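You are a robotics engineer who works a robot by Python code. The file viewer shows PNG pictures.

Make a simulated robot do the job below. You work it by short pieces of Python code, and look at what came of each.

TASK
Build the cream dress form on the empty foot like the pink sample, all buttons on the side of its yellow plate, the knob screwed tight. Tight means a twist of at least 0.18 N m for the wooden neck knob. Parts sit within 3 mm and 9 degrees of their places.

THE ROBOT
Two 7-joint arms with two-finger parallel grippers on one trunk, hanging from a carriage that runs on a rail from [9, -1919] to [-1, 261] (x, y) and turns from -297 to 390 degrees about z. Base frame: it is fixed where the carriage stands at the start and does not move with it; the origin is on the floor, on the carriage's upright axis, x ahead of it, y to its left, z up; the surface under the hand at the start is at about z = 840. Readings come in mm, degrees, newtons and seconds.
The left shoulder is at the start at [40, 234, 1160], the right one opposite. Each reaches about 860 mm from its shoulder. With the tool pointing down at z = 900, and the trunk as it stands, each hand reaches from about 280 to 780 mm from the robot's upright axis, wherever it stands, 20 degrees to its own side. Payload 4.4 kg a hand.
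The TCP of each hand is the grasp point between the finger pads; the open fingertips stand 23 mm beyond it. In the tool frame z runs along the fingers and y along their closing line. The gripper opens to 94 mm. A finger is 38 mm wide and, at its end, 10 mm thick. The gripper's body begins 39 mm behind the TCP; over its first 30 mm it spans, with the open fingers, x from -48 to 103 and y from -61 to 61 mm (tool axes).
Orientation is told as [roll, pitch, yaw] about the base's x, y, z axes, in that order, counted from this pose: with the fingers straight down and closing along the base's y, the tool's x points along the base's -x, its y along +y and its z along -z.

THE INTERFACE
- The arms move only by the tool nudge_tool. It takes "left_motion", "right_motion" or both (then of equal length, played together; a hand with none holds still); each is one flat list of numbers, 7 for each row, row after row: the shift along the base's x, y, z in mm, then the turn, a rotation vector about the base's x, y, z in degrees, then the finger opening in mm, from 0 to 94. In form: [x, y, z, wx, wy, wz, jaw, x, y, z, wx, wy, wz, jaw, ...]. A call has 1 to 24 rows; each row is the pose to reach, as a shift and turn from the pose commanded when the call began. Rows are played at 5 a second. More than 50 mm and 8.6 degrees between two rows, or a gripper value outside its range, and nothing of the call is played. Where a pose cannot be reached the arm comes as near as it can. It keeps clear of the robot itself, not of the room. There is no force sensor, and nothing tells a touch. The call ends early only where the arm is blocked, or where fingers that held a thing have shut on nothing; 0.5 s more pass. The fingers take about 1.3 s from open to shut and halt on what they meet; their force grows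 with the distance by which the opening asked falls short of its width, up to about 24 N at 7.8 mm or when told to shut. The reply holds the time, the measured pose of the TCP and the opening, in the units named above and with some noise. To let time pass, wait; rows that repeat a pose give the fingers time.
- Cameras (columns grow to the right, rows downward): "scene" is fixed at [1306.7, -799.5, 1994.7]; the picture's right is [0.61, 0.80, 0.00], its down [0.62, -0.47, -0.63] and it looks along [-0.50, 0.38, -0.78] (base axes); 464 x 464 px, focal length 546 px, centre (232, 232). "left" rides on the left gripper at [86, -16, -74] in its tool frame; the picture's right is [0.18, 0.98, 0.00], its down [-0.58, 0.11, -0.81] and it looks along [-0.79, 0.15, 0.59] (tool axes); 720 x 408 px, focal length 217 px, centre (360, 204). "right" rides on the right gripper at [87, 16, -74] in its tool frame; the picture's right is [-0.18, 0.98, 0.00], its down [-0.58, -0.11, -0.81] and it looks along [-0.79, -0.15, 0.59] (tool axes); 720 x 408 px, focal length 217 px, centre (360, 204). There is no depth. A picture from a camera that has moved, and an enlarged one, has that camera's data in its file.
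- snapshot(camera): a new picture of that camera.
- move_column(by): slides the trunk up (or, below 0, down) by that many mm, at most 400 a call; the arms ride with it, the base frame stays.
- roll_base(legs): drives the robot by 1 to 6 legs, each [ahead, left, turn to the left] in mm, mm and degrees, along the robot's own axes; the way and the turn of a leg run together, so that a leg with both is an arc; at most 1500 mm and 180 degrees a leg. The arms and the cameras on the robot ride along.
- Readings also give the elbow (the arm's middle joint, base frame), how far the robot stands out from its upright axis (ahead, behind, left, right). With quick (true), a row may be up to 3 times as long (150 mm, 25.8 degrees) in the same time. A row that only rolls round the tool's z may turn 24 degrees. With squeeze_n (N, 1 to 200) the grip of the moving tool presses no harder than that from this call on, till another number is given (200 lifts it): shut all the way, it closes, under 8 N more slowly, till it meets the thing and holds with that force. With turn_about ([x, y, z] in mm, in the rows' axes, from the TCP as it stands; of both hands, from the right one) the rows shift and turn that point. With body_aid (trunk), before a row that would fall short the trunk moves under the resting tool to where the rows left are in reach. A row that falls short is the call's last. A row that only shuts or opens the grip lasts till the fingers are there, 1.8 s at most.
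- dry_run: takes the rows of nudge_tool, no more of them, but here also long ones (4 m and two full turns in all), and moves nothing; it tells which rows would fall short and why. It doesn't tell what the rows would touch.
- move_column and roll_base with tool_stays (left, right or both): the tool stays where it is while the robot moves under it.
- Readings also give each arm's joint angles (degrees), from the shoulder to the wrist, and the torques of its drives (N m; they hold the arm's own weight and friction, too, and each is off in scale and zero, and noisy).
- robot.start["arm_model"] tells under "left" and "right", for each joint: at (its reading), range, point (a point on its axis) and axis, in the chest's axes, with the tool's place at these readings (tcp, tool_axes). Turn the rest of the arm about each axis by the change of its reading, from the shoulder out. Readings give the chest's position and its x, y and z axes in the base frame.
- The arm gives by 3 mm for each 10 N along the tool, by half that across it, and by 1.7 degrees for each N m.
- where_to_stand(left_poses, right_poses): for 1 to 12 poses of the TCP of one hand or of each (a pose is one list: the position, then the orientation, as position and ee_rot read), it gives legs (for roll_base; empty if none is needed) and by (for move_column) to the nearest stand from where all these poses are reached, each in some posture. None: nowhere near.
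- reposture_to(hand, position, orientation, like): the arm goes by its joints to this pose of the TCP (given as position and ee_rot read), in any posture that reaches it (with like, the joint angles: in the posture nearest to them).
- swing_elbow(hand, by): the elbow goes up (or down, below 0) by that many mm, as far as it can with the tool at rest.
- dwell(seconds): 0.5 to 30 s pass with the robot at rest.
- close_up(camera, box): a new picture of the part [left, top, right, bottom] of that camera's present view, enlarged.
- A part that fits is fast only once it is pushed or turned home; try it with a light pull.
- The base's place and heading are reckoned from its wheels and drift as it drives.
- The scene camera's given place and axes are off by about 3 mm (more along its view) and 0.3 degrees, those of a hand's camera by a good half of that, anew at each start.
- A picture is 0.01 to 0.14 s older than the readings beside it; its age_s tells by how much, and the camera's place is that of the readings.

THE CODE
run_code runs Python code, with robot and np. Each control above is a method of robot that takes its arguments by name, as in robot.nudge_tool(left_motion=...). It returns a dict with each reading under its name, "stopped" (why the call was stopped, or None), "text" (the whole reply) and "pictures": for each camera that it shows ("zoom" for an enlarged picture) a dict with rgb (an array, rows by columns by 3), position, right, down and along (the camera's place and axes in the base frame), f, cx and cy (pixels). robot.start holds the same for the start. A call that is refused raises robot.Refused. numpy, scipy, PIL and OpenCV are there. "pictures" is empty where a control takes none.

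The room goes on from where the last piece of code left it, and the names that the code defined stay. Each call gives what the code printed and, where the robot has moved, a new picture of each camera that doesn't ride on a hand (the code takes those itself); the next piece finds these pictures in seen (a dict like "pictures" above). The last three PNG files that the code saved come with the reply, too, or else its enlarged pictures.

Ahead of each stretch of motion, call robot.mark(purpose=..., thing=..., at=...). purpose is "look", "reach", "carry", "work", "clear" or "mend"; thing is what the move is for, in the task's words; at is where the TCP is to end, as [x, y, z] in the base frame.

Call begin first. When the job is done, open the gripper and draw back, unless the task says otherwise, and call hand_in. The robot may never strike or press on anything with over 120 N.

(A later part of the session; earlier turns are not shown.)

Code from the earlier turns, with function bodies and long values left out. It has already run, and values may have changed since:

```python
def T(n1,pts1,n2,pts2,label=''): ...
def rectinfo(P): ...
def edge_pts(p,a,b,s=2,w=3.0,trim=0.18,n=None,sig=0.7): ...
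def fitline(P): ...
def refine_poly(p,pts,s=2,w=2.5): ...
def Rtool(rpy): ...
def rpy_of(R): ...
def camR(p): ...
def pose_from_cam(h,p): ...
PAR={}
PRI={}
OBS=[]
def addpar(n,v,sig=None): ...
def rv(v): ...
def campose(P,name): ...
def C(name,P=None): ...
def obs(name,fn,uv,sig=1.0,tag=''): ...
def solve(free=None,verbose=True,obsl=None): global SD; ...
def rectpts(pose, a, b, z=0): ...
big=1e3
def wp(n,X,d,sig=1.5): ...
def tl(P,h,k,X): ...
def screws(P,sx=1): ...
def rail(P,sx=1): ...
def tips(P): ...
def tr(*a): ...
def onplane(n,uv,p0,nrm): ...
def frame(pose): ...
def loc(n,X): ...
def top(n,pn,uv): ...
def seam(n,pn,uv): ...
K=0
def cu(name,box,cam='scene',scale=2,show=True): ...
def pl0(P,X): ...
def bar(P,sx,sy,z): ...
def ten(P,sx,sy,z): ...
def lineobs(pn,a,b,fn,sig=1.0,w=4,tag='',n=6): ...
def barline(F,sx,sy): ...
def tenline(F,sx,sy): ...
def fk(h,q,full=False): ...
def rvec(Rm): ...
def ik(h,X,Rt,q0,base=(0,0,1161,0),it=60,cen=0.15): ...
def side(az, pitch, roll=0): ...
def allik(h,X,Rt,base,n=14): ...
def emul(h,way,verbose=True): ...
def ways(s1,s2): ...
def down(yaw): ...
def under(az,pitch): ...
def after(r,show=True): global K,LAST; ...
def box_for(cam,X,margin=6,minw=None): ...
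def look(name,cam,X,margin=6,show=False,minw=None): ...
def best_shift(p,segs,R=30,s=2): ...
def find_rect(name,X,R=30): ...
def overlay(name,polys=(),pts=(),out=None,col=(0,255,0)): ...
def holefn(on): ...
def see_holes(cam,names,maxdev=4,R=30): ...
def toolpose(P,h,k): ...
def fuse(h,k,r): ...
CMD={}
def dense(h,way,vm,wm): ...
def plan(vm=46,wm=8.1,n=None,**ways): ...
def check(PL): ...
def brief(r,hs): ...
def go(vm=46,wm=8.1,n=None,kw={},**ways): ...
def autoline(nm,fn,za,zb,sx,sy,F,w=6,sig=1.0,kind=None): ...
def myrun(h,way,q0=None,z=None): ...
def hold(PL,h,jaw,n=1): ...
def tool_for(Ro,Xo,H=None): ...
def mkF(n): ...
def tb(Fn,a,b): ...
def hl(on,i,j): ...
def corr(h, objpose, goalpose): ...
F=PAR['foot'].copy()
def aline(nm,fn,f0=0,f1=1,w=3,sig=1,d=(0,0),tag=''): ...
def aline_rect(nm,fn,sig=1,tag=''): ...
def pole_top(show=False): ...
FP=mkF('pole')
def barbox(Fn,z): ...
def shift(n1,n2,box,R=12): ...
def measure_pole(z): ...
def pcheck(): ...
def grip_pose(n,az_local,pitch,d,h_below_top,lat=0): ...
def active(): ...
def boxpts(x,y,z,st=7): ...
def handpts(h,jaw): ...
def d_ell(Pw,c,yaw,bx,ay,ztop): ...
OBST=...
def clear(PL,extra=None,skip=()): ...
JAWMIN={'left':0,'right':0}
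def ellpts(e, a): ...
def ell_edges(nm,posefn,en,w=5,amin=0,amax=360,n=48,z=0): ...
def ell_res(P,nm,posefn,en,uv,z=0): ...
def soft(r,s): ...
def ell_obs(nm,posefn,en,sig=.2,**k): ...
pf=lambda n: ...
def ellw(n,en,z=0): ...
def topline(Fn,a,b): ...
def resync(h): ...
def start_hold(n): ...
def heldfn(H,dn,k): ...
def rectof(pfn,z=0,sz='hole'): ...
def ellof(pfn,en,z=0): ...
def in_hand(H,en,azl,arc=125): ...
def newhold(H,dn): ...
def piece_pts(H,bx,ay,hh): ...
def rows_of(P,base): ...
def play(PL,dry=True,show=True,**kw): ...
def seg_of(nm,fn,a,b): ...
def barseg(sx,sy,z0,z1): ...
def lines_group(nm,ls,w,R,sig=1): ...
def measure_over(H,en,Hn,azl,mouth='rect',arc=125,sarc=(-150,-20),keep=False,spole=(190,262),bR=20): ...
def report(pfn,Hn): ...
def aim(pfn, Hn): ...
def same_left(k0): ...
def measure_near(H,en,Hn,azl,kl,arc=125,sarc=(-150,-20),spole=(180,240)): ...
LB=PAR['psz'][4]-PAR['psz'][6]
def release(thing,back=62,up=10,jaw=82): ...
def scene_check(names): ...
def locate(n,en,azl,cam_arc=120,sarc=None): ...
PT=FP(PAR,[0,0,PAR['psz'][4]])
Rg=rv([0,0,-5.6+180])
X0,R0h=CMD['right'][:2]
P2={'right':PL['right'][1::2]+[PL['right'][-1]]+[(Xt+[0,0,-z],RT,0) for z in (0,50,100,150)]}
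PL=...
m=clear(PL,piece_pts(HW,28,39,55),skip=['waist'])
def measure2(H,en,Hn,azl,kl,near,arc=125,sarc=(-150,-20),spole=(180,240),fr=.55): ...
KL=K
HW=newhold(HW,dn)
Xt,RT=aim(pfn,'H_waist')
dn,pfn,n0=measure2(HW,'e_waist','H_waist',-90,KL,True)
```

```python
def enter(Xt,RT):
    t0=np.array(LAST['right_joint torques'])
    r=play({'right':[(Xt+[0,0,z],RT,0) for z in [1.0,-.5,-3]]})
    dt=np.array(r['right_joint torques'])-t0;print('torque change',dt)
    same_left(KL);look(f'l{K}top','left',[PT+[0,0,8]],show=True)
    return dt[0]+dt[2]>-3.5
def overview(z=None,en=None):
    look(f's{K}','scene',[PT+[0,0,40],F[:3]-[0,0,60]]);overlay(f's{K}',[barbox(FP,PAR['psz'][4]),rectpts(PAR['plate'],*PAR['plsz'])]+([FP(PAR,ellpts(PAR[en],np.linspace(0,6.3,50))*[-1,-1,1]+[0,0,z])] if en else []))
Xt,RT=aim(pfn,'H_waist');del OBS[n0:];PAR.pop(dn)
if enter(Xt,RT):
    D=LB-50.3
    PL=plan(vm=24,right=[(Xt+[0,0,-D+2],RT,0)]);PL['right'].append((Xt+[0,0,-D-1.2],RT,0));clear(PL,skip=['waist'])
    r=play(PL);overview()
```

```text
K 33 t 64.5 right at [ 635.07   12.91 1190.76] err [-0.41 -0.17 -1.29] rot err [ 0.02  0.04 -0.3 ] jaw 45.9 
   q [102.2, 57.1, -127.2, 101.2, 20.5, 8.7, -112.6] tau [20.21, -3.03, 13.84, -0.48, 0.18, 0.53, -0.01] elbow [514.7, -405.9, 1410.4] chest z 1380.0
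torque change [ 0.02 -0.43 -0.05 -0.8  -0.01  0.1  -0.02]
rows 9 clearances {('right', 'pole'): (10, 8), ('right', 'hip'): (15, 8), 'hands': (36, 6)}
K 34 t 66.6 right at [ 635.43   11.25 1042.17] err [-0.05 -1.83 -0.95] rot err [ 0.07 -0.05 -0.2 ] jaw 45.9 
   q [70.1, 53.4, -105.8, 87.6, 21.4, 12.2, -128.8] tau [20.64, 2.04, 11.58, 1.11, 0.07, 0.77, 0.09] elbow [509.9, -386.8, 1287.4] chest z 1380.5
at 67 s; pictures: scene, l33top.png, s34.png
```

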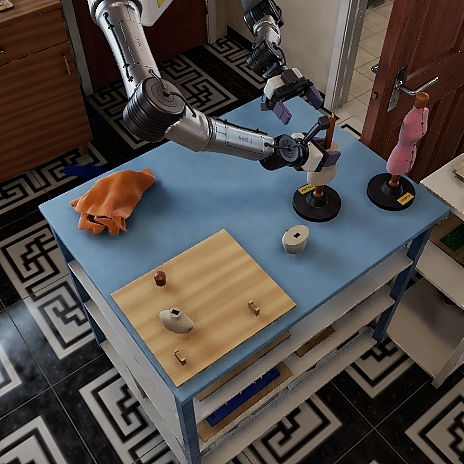

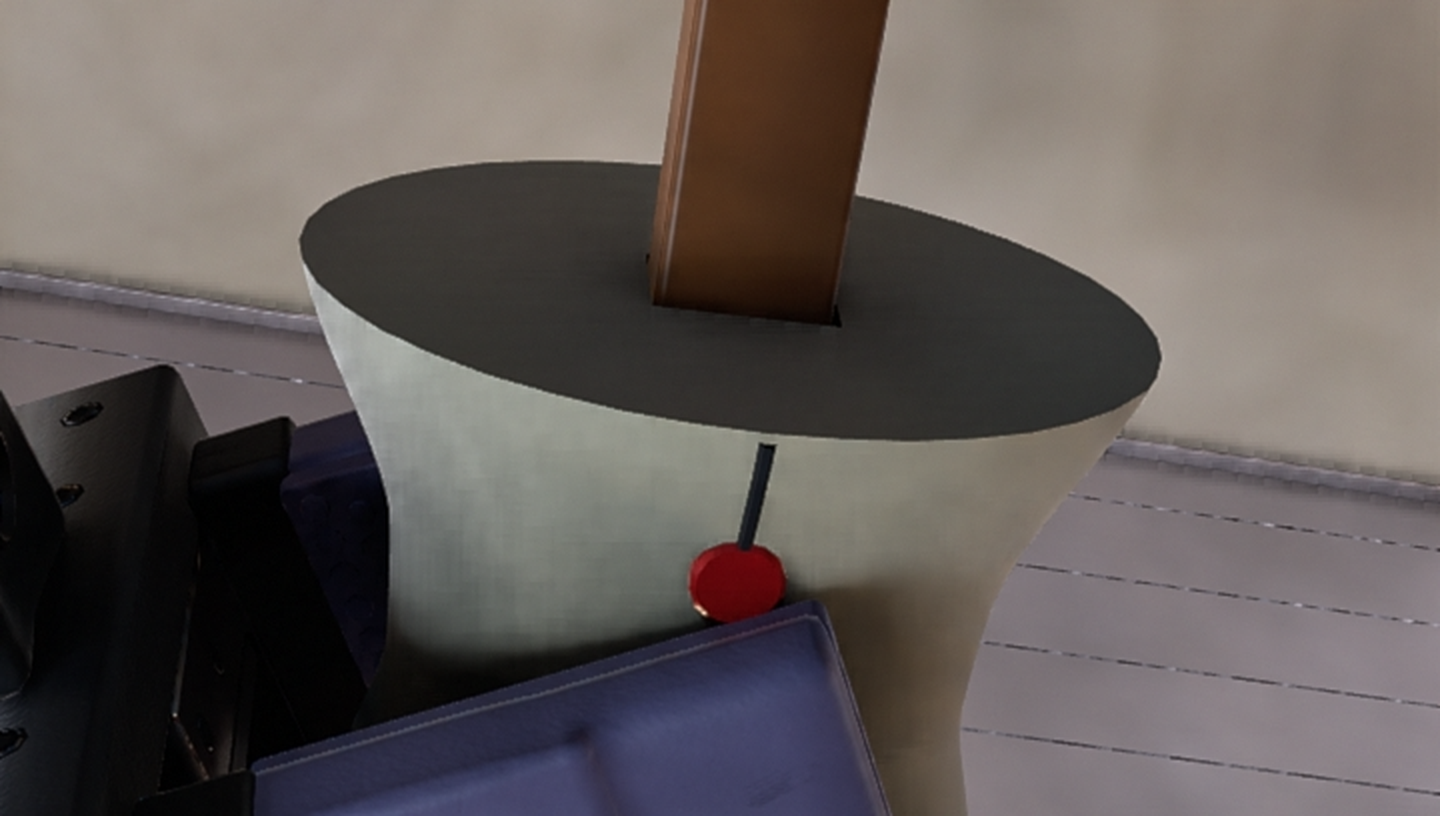

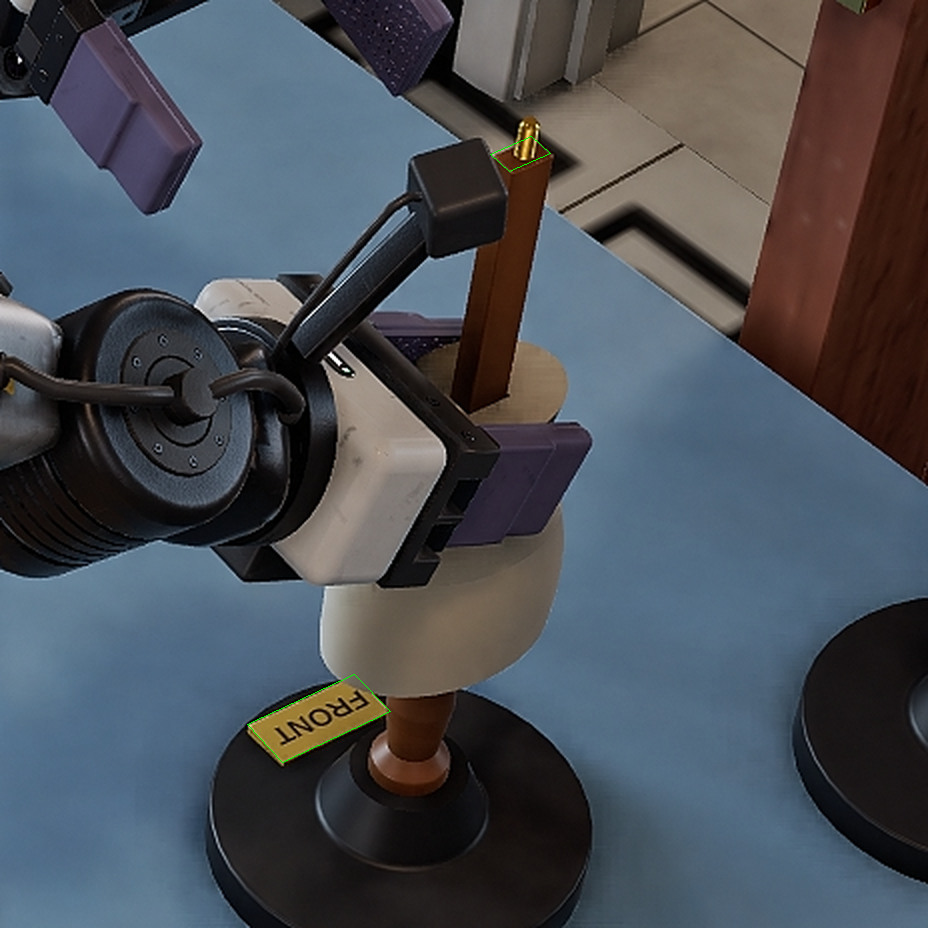

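```python
scene_check(['sh'])
addpar('chestF',PAR['chest']+[0,0,0,180,0,0],[big]*4+[.02]*2);addpar('e_chest',[25,25,41,2],[3,3,3,2])
pfc=lambda P:frame(P['chest']+[0,0,0,180,0,0])
for w in (9,5,3):
    n0=len(OBS);uv=ell_obs('right1_chest',pfc,'e_chest',w=w);ell_obs('foot',pfc,'e_chest',sig=.3,w=min(w,5),amin=-170,amax=0,n=24);solve(['e_chest'],w==3,OBS[n0:])
    if w!=3: del OBS[n0:]
print(PAR['e_chest']);overlay('right1_chest',[ellof(pfc,'e_chest')],uv)
OBST['waist']=(F,-6,27,39,1056);JAWMIN['right']=0
r=release('waist piece of the cream dress form',back=56,up=4,jaw=76)
Gc,RGc=grip_pose('chestF',-90,25,8,12,5.2)
PL=plan(right=[([640,-85,1040],RT,80),([700,-150,965],RGc,84),(Gc+[3,-28,42],RGc,84)]);m=clear(PL)
assert m>=10
robot.mark(purpose='reach',thing='chest piece of the cream dress form',at=[float(v) for v in Gc])
r=play(PL)
n0=locate('chestF','e_chest',-90,150)
```

```text
sh scene shift px [0.02 0.07] 0.4
None ell right1_chest rms px 0.09 | None ell foot rms px 0.12 | 
[25.15 24.92 39.98  1.91]
K 35 t 68.3 right at [ 629.13  -43.29 1046.22] err [-0.88 -0.63 -0.9 ] rot err [ 0.07 -0.06 -0.34] jaw 75.8 
   q [69.3, 61.0, -106.1, 92.4, 19.1, 14.8, -129.0] tau [18.18, 2.59, 11.25, 1.37, 0.22, 0.91, 0.04] elbow [493.0, -430.1, 1302.3] chest z 1380.5
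rows 7 clearances {('right', 'hip'): (34, 0), ('right', 'waist'): (23, 0), ('right', 'chest'): (8, 6)}
Traceback (most recent call last):
  File "code57", line 13, in <module>
    assert m>=10
           ^^^^^
AssertionError
at 68 s; pictures: scene, right1_chest.png
```

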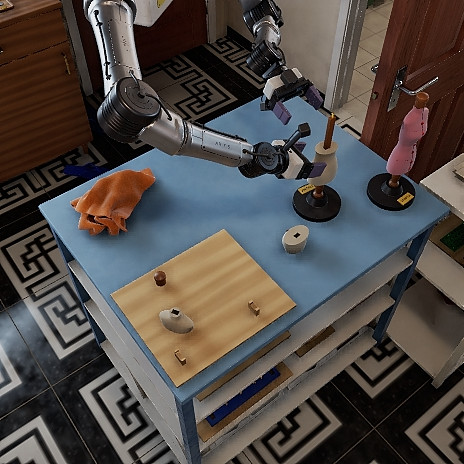

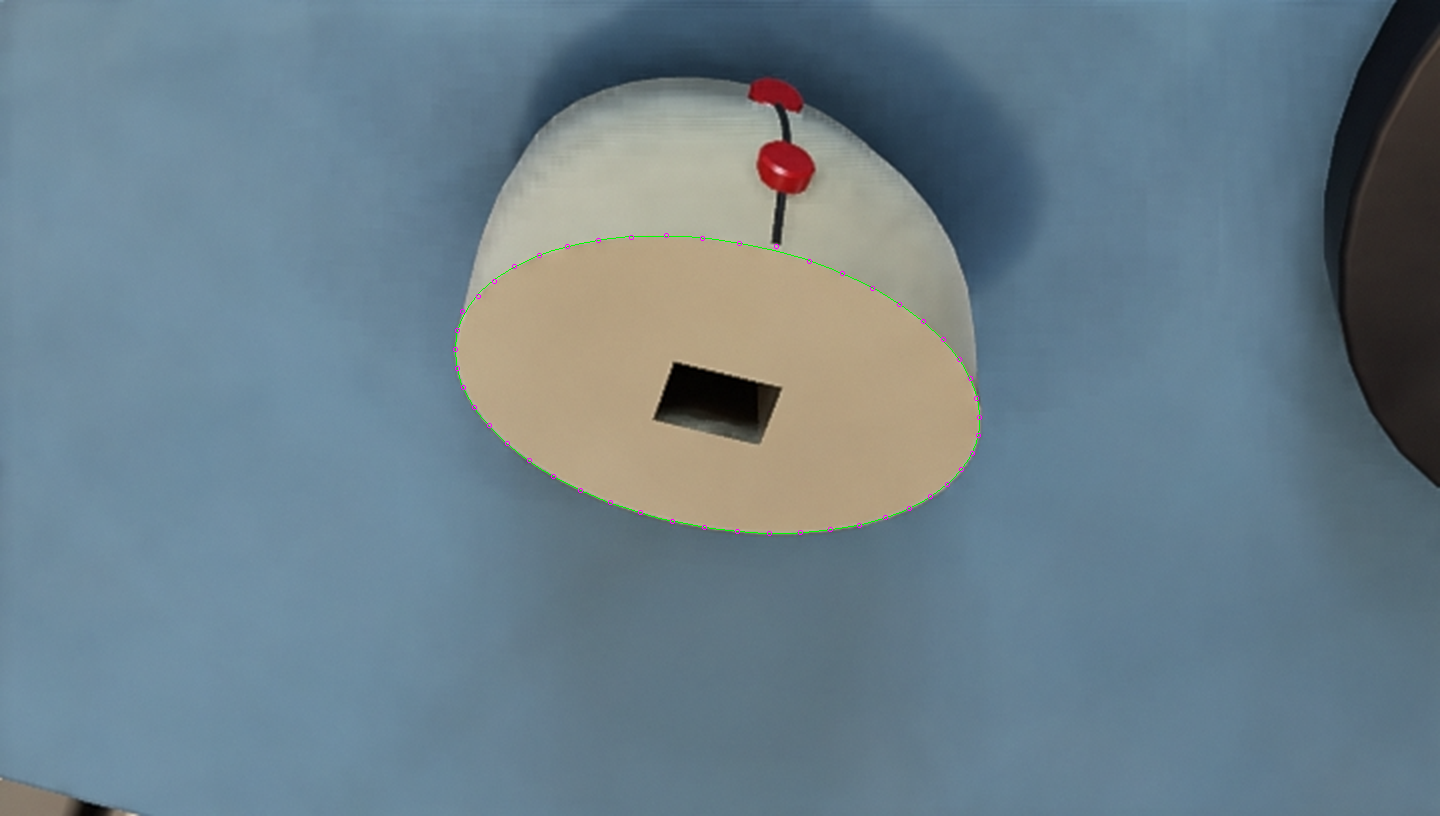

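```python
scene_check(['chest'])
OBST['chest']=(PAR['chest']-[5.2,.6,0,0,0,0],6.5,29,42,885)
m=clear(PL);assert m>=10
robot.mark(purpose='reach',thing='chest piece of the cream dress form',at=[float(v) for v in Gc])
r=play(PL)
n0=locate('chestF','e_chest',-90,150)
```

```text
chest scene shift px [ 0.11 -0.04] 0.2
rows 7 clearances {('right', 'hip'): (34, 0), ('right', 'waist'): (23, 0), ('right', 'chest'): (17, 6)}
K 36 t 70.3 right at [ 710.7  -164.67  914.64] err [-0.04 -0.25 -0.08] rot err [-0.01  0.08 -0.14] jaw 83.4 
   q [55.0, 42.8, -112.2, 30.8, 16.8, 67.7, -130.4] tau [20.55, 5.7, 4.99, -1.64, 0.66, 0.64, 0.02] elbow [484.3, -340.4, 1202.9] chest z 1380.5
r36chestF [-2  4] 0.2
s36chestF [0 0] 0.3
r36chestF hole rms px 0.19 | s36chestF hole rms px 0.17 | None z rms px 0.09 | None ell r36chestF rms px 0.14 | 
[ 711.97 -127.81  884.63  186.54    0.      0.  ] tool-cmd [0.21 0.   0.3 ] [ 0.01  0.   -0.    0.25  0.25  0.38]
at 70 s; pictures: scene, r36chestF.png, s36chestF.png
```

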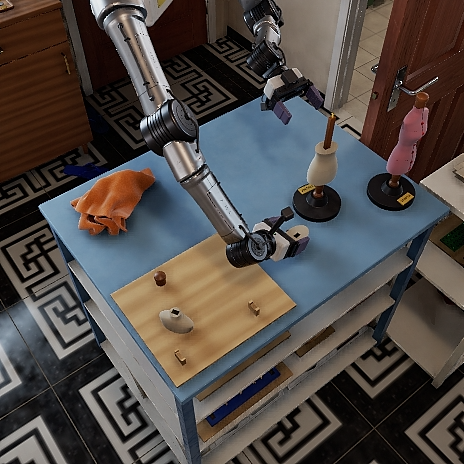

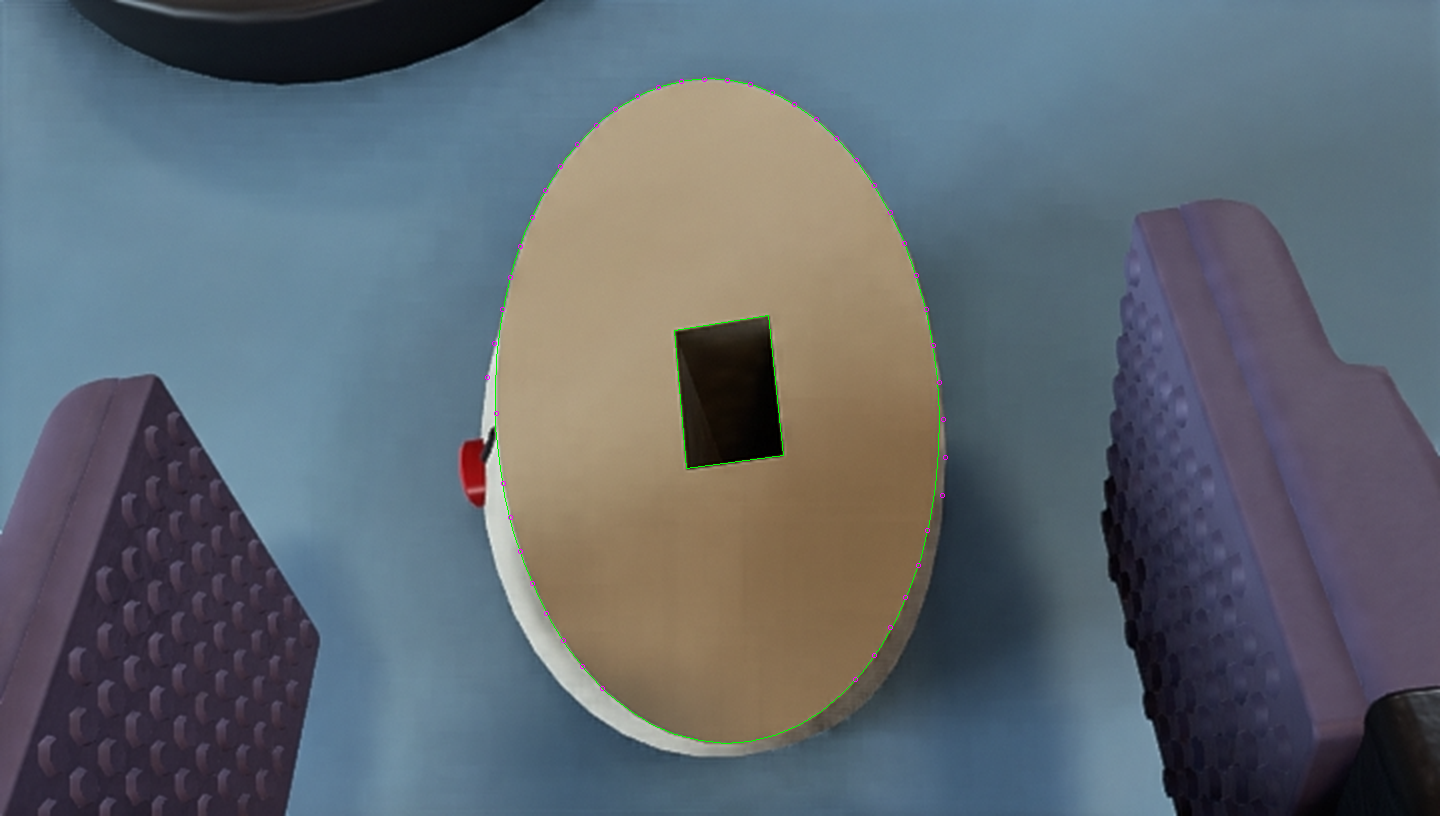

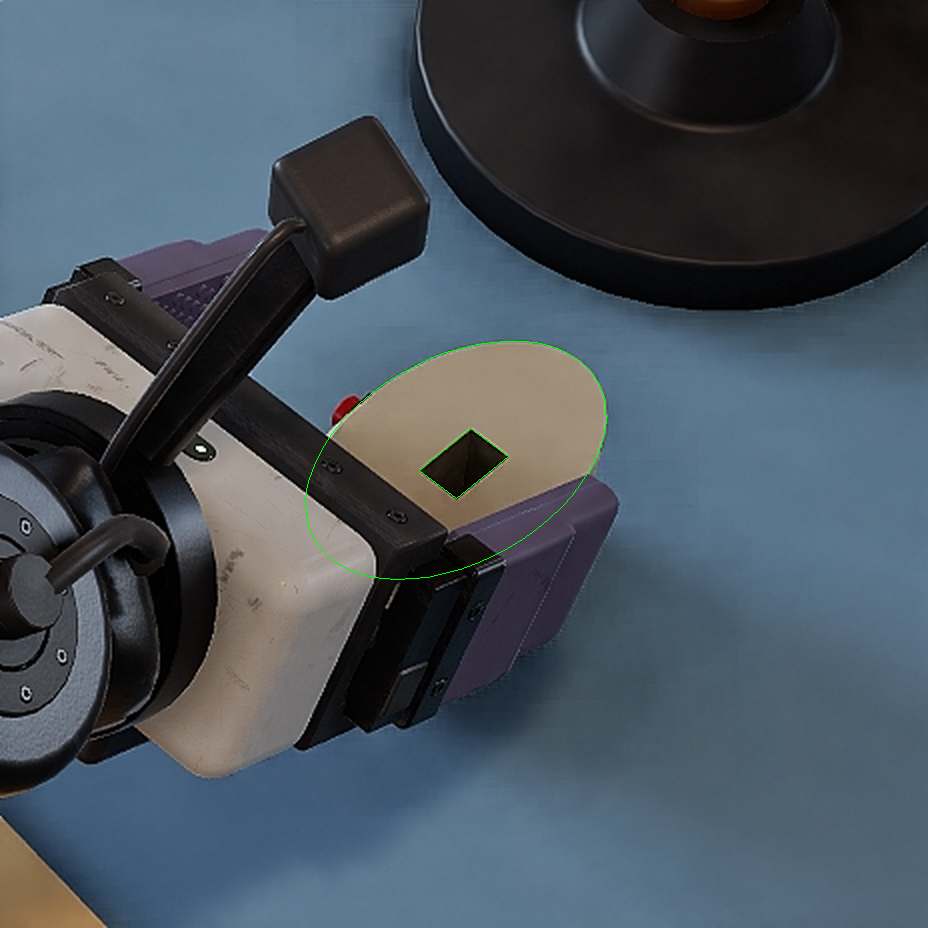

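```python
seam('chestF','r36chestF',[(945,460),(941,520),(482,430),(461,465)])
obs(None,lambda P:P['chestF'][:4]-P['chest'][:4]-[0,0,0,180],[0],.01,'same');solve(active(),False);print(PAR['e_chest'],PAR['chestF'],PAR['pole'])
resync('right')
Gc,RGc=grip_pose('chestF',-90,25,8,12,4.5)
PL=plan(vm=22,right=[(Gc+[1,-10,12],RGc,82),(Gc,RGc,78)]);m=clear(PL);assert m>=2
hold(PL,'right',78);hold(PL,'right',0);r=play(PL)
HC=start_hold('chestF');dn,pfn,n0=in_hand(HC,'e_chest',-90);HC=newhold(HC,dn);del OBS[n0:];PAR.pop(dn)
addpar('H_chest',[45],1.5);PT=FP(PAR,[0,0,PAR['psz'][4]])
Xt,RT=tool_for(Rg,PT+[0,0,45],HC);JAWMIN['right']=57;X0,R0h=CMD['right'][:2]
PL=plan(right=[(X0+[-2,0,45],R0h,0),([672,-100,1100],side(90,25)),(Xt+[8,-70,25],RT),(Xt+[2,-32,38],RT),(Xt+[0,0,20],RT)],vm=42)
m=clear(PL,piece_pts(HC,33,41,45),skip=['chest']);print(check(PL));q=myrun('right',PL['right']);print(np.array([p[0]-Xt for p in PL['right']][-6:]))
```

```text
chestF seam 
[[-24.72 -24.7   28.78  34.26]
 [-29.67 -53.24   0.01  -8.74]]
[25.08 25.   39.96  1.94] [ 711.98 -127.9   884.67  186.52    0.      0.  ] [636.48  18.09 854.31  -5.37   0.08  -0.03]
rows 4 clearances {('right', 'chest'): (4, 3), ('right', 'table'): (5, 3)}
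DRY: right hand would fall short: row 3, 4, 5, 6 (row 3: the arm is stretched; short by 19.0 mm and 0.0 degrees; the last pose is in reach with the trunk moved by -150.0 mm; with body_aid the robot looks for a place from which the rows are in reach)
Traceback (most recent call last):
  File "code59", line 7, in <module>
    hold(PL,'right',78);hold(PL,'right',0);r=play(PL)
                                             ~~~~^^^^
  File "code36", line 14, in play
    if 'every row is in reach' not in t: print('DRY:',t);raise RuntimeError('dry run')
                                                         ^^^^^^^^^^^^^^^^^^^^^^^^^^^^^
RuntimeError: dry run
at 70 s; pictures: scene
```

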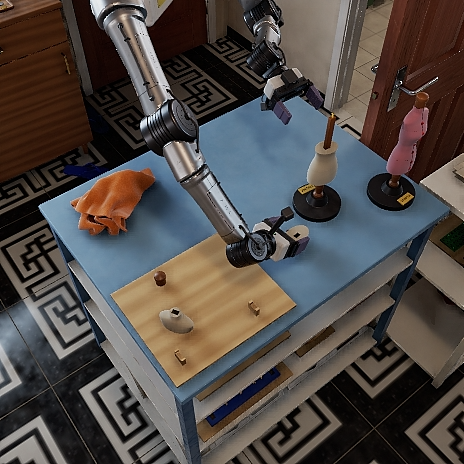

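```python
X0=CMD['right'][0];assert clear({'right':[(X0-[0,0,z],CMD['right'][1],84) for z in (10,20,30,39)]})>=6
r=robot.move_column(by=-39,tool_stays='left');after(r,False);CMD['right'][0]=X0-[0,0,39];brief(r,['left','right']);print(r['stopped'])
n0=locate('chestF','e_chest',-90,120);del OBS[n0:];resync('right')
Gc,RGc=grip_pose('chestF',-90,25,8,12,4.5)
PL=plan(vm=16,right=[(Gc,RGc,78)]);m=clear(PL);assert m>=2
hold(PL,'right',78);hold(PL,'right',0);r=play(PL)
HC=start_hold('chestF');dn,pfn,n0=in_hand(HC,'e_chest',-90);HC=newhold(HC,dn);del OBS[n0:];PAR.pop(dn)
addpar('H_chest',[45],1.5);PT=FP(PAR,[0,0,PAR['psz'][4]])
Xt,RT=tool_for(Rg,PT+[0,0,45],HC);JAWMIN['right']=57;X0,R0h=CMD['right'][:2]
PL=plan(right=[(X0+[-2,0,45],R0h,0),([672,-100,1100],side(90,25)),(Xt+[8,-70,25],RT),(Xt+[2,-32,38],RT),(Xt+[0,0,20],RT)],vm=42)
m=clear(PL,piece_pts(HC,33,41,45),skip=['chest']);print(check(PL));q=myrun('right',PL['right']);print(np.array([p[0]-Xt for p in PL['right']][-6:]))
```

```text
rows 4 clearances {('right', 'chest'): (13, 3), ('right', 'rest1'): (36, 3), ('right', 'table'): (9, 3)}
K 37 t 71.7 left at [ 520.18   22.64 1111.52] err [-0.82  0.64  1.52] rot err [0.   0.11 0.03] jaw 93.9 
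   q [41.7, 0.4, -67.7, 99.2, -7.4, -59.6, 48.5] tau [24.58, -6.72, 6.11, 3.82, -0.72, 0.71, 0.07] elbow [138.6, 237.3, 1069.7] chest z 1342.1
K 37 t 71.7 right at [ 710.03 -164.32  876.29] err [-0.94  0.2   0.28] rot err [-0.01  0.01 -0.09] jaw 83.4 
   q [55.1, 42.7, -112.8, 30.6, 17.4, 67.8, -130.5] tau [19.56, 5.01, 5.79, -2.47, 0.79, 0.83, 0.0] elbow [484.2, -343.4, 1161.4] chest z 1342.1
None
r37chestF [-12  -2] 0.7
s37chestF [0 0] 0.2
r37chestF hole rms px 0.15 | s37chestF hole rms px 0.14 | None z rms px 0.17 | None ell r37chestF rms px 0.09 | 
[ 711.85 -127.78  884.49  186.46    0.      0.  ] tool-cmd [ 0.18 -0.01  0.27] [-0.    0.   -0.01  1.11 -0.21 -0.02]
rows 2 clearances {('right', 'chest'): (4, 1), ('right', 'rest1'): (40, 0), ('right', 'table'): (5, 1)}
K 38 t 73.8 right at [ 706.29 -135.73  871.97] err [-1.99  0.5  -0.52] rot err [-0.06  0.01  0.26] jaw 56.1 
   q [55.4, 40.6, -112.0, 31.1, 16.6, 65.4, -129.9] tau [21.03, 4.71, 5.38, -2.63, 0.76, 0.85, 0.03] elbow [484.1, -328.7, 1161.7] chest z 1342.0
r38held [-16   4] 1.0
r38held hole rms px 0.28 | None ell r38held rms px 0.04 | 
delta [ 0.01  0.15  0.26  1.81 -0.01 -0.28] [0.19 0.39 0.16 0.04 0.08 0.17]
rows 12 clearances {('right', 'pole'): (14, 11), ('right', 'table'): (9, 0)}
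every row is in reach
   [ 699. -131.  975.] [  66.   58. -106.   65.    3.   47. -120.] m 41 e 0 elb [ 494. -419. 1243.] wr [ 711. -277. 1044.]
   [ 674. -102. 1093.] [  79.   69. -105.   89.  -11.   32.  -98.] m 42 e 0 elb [ 480. -471. 1302.] wr [ 674. -249. 1162.]
   [ 641.  -63. 1206.] [  99.   72. -113.  106.  -36.   21.  -61.] m 34 e 0 elb [ 472. -486. 1354.] wr [ 627. -209. 1274.]
   [ 631.   11. 1204.] [  99.   62. -113.  104.  -46.   13.  -47.] m 34 e 0 elb [ 504. -429. 1362.] wr [ 617. -135. 1273.]
[[  32.71 -102.93  -52.38]
 [  21.41  -92.18  -14.03]
 [   9.58  -74.14   21.03]
 [   2.55  -37.67   37.58]
 [   0.38  -10.76   29.69]
 [  -0.     -0.     20.  ]]
at 74 s; pictures: scene, r37chestF.png, s37chestF.png, r38held.png
```

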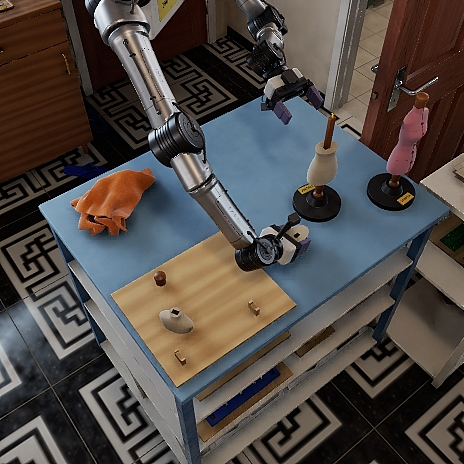

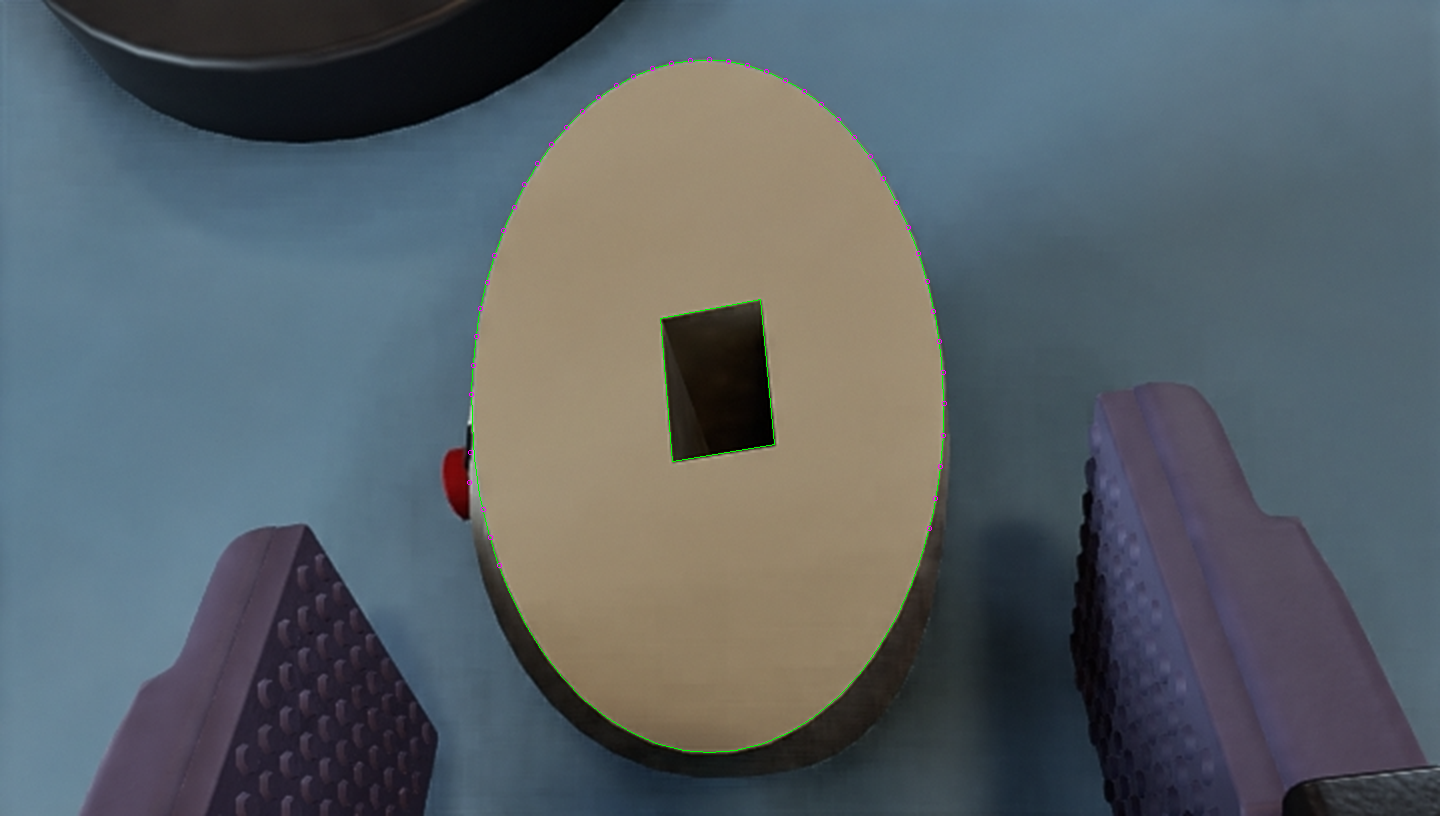

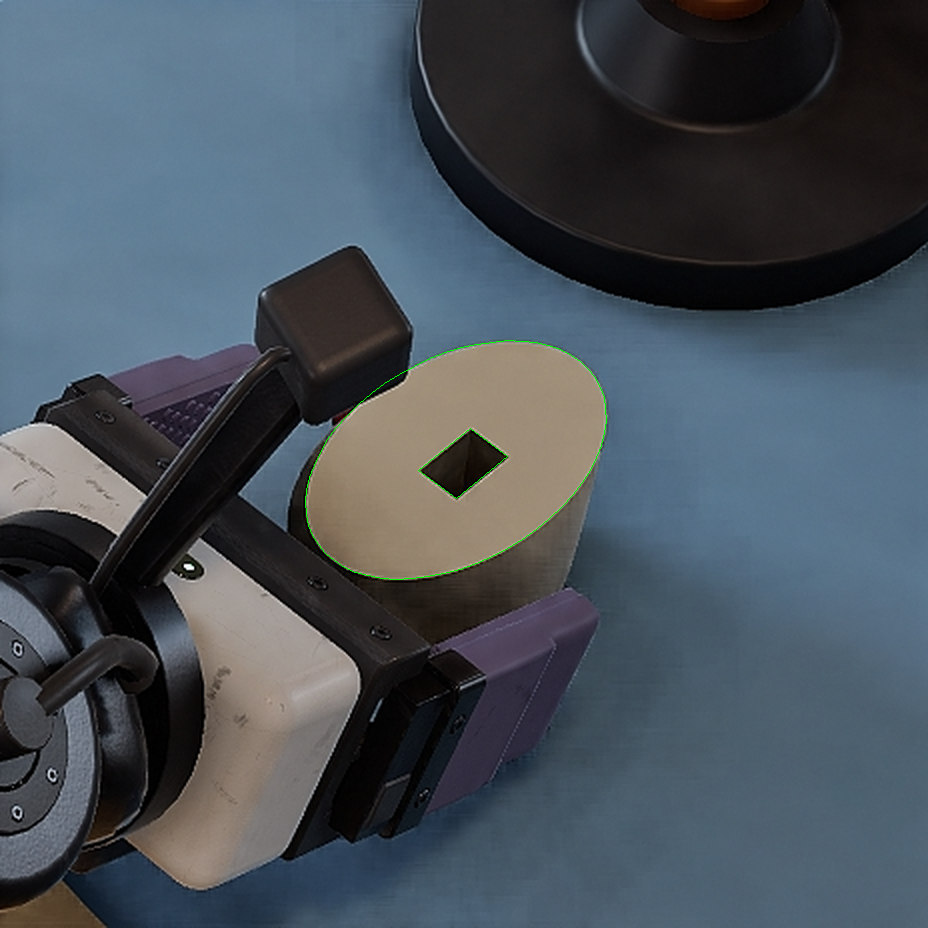

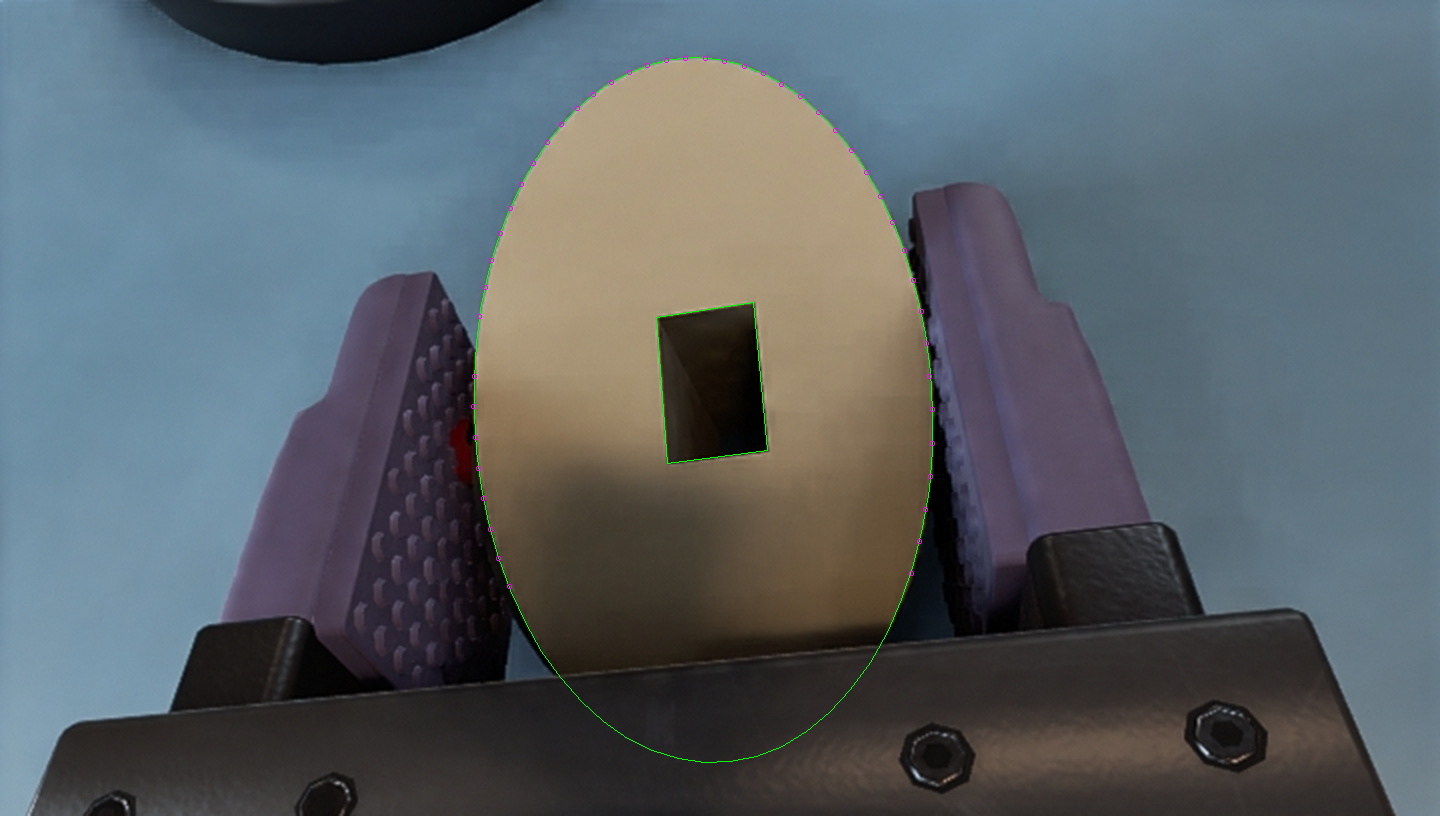

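```python
robot.mark(purpose='carry',thing='chest piece of the cream dress form',at=[float(v) for v in Xt-[0,0,96]])
r=play(PL);fuse('left',K,r)
dn,pfn,n0=measure2(HC,'e_chest','H_chest',-90,K,False,spole=(222,258));KL=K
```

```text
K 39 t 76.7 right at [ 629.27   10.86 1202.01] err [-1.67 -0.06 -2.48] rot err [0.18 0.1  0.34] jaw 56.1 
   q [107.9, 59.3, -125.6, 104.1, -16.5, 10.2, -73.2] tau [20.35, -3.71, 13.68, -0.32, 0.28, -0.4, 0.07] elbow [505.5, -418.3, 1386.7] chest z 1339.4
r39held [0 0] 0.9
r39held hole rms px 0.42 | None ell r39held rms px 0.04 | 
delta [-0.16 -0.14 -0.12  0.   -0.04 -0.12] [0.2  0.4  0.17 0.04 0.08 0.18]
l39top lines shift [2 0]
s39top lines shift [4 0]
mouth [-16   2] 0.7
s39top lines shift [0 0]
r39held hole rms px 0.42 | None ell r39held rms px 0.05 | l39top line rms px 0.2 | l39top line rms px 0.58 | l39top line rms px 0.35 | l39top line rms px 0.39 | s39top line rms px 0.28 | s39top line rms px 0.07 | s39top line rms px 0.17 | l39top mouth rms px 0.17 | None ell s39top rms px 0.05 | s39top line rms px 0.5 | s39top line rms px 0.06 | 
H [45.08] mouth - pole top (pole axes) [-0.38 -0.5  18.52] rot [0.03 0.12 0.02]
n left [-0.   -0.    0.    0.14 -0.21  0.01] tool-cmd [-0.36 -0.56 -1.47]
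at 77 s; pictures: scene, r39held.png, l39top.png, s39top.png
```

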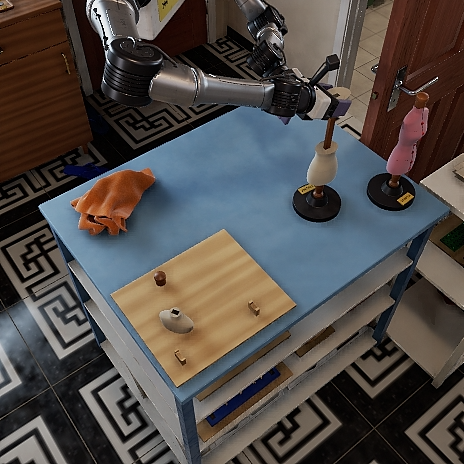

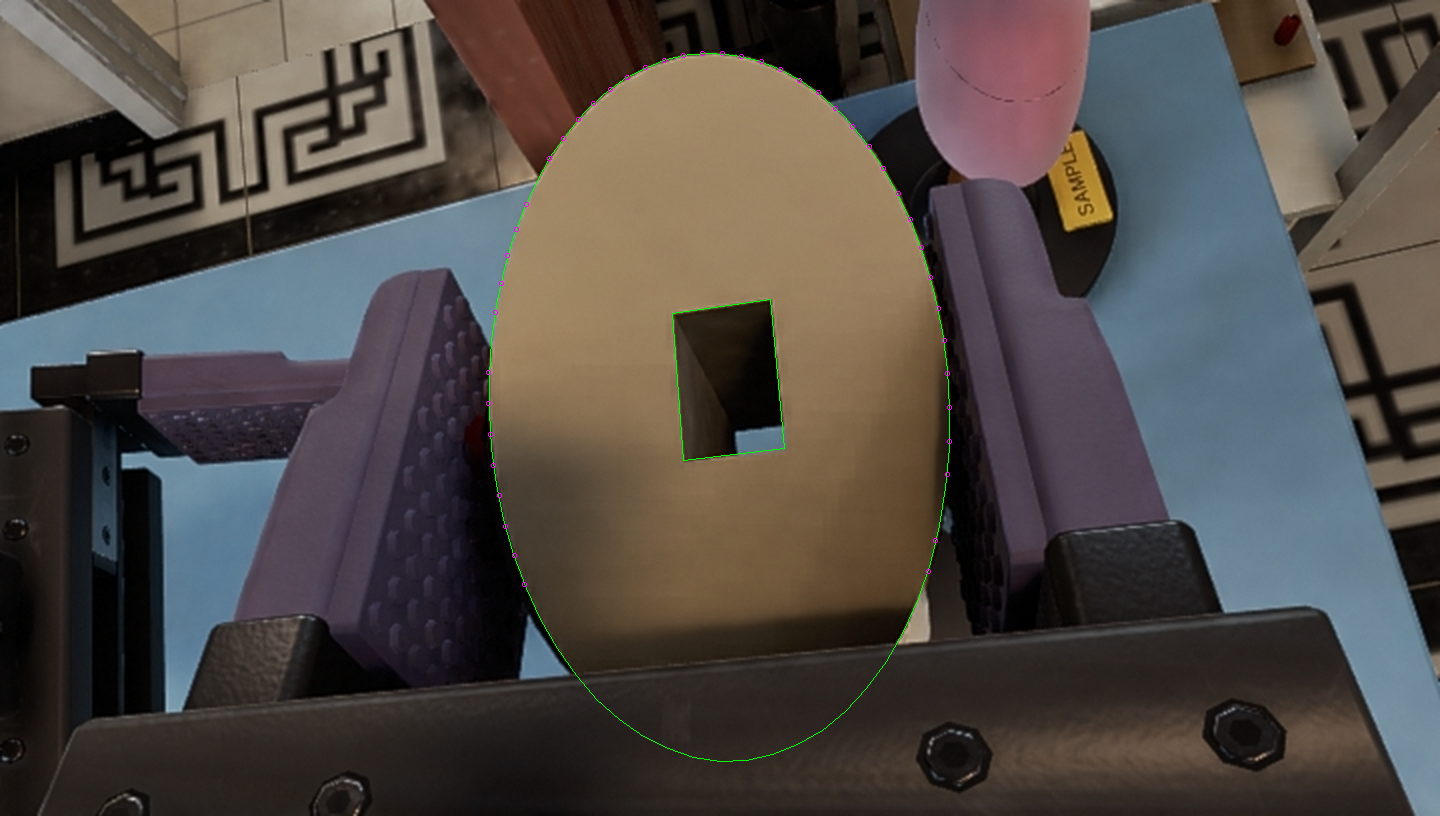

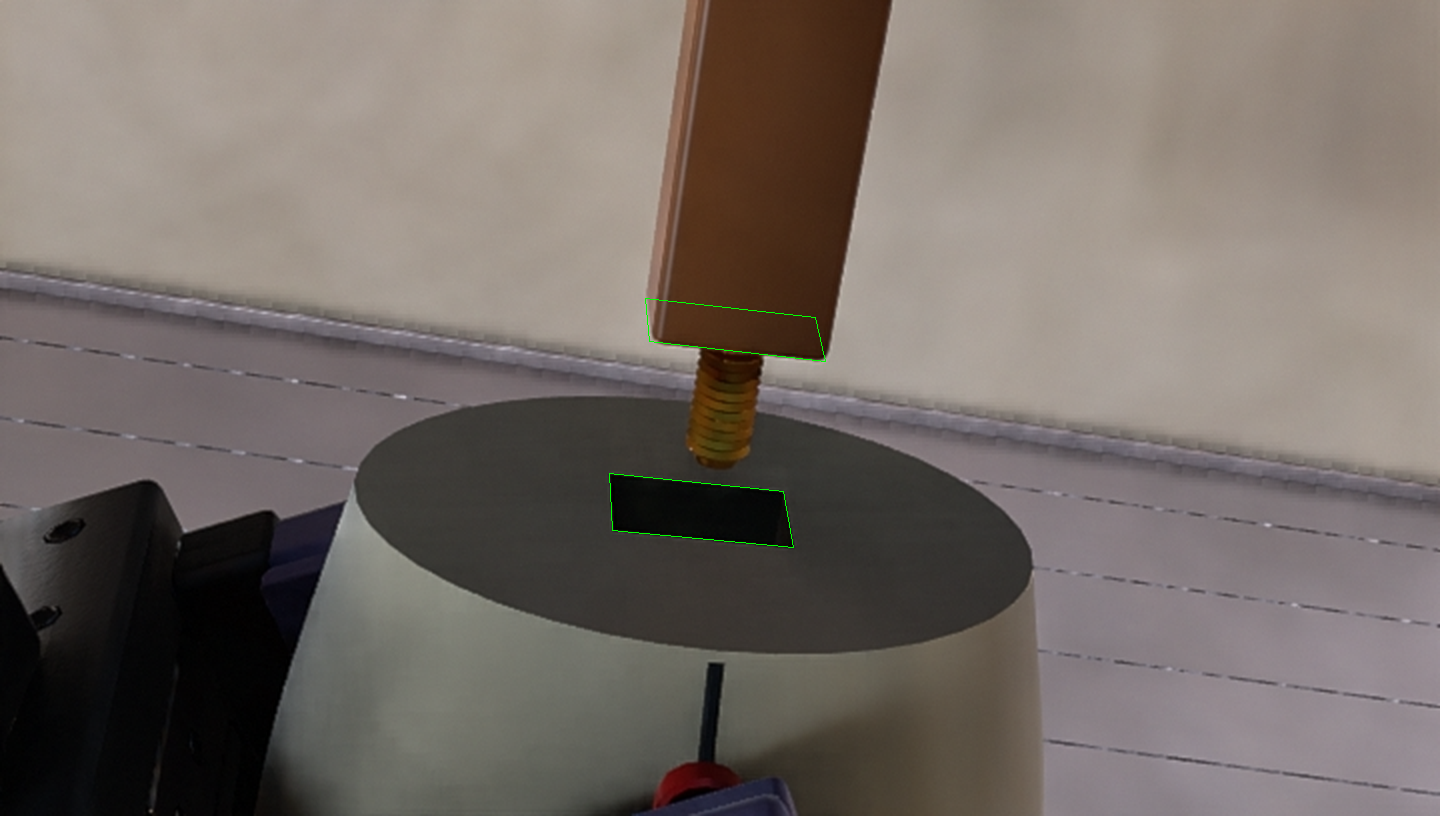

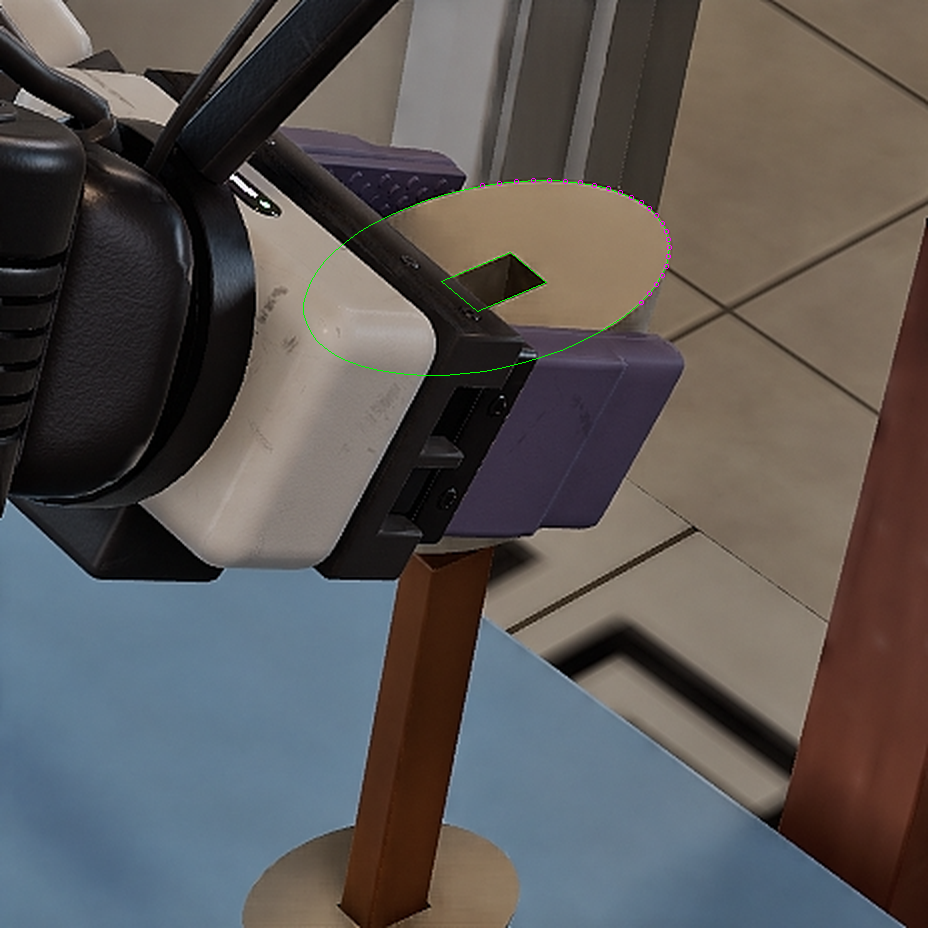

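```python
HC=newhold(HC,dn);Xt,RT=aim(pfn,'H_chest');del OBS[n0:];PAR.pop(dn)
PRI['H_chest']=(PAR['H_chest'].copy(),np.array([.15]))
r=play({'right':[(Xt+[0,0,z],RT,0) for z in [12,5,1.6]]})
dn,pfn,n0=measure2(HC,'e_chest','H_chest',-90,KL,True,spole=(220,245));dX=aim(pfn,'H_chest')[0]-Xt;print(dX)
assert np.abs(dX).max()<1
Xt,RT=aim(pfn,'H_chest');del OBS[n0:];PAR.pop(dn)
if enter(Xt,RT):
    D=LB-50.3-55
    PL=plan(vm=22,right=[(Xt+[0,0,-D+2],RT,0)]);PL['right'].append((Xt+[0,0,-D-1.2],RT,0));clear(PL,skip=['chest'])
    r=play(PL);overview()
```

```text
K 40 t 77.6 right at [ 629.76   11.76 1187.02] err [-1.53  0.26 -0.56] rot err [ 0.01 -0.31  0.08] jaw 56.1 
   q [104.9, 59.1, -124.2, 103.8, -17.0, 8.8, -74.3] tau [19.78, -2.89, 13.97, -0.53, 0.2, -0.41, 0.01] elbow [508.4, -416.3, 1381.0] chest z 1339.4
r40held [0 0] 0.4
r40held hole rms px 0.24 | None ell r40held rms px 0.04 | 
delta [-0.1   0.06  0.07 -0.   -0.05 -0.13] [0.2  0.39 0.17 0.04 0.08 0.18]
l40top lines shift [-2  2]
s40top lines shift [4 0]
l40top lines shift [-6  2]
s40top lines shift [0 0]
r40held hole rms px 0.23 | None ell r40held rms px 0.05 | l40top line rms px 0.25 | l40top line rms px 0.37 | l40top line rms px 0.36 | l40top line rms px 0.24 | s40top line rms px 0.2 | s40top line rms px 0.12 | s40top line rms px 0.27 | l40top line rms px 0.26 | l40top line rms px 0.12 | l40top line rms px 0.34 | l40top line rms px 0.22 | None ell s40top rms px 0.04 | s40top line rms px 0.5 | s40top line rms px 0.05 | 
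H [45.1] mouth - pole top (pole axes) [-0.13  0.76  2.81] rot [-0.18 -0.39 -0.42]
n left [-0.    0.01  0.01  0.14  0.12 -0.09] tool-cmd [-0.7   0.26 -0.18]
[ 0.32 -0.86 -1.19]
Traceback (most recent call last):
  File "code62", line 6, in <module>
    assert np.abs(dX).max()<1
           ^^^^^^^^^^^^^^^^^^
AssertionError
at 78 s; pictures: scene, r40held.png, l40top.png, s40top.png
```

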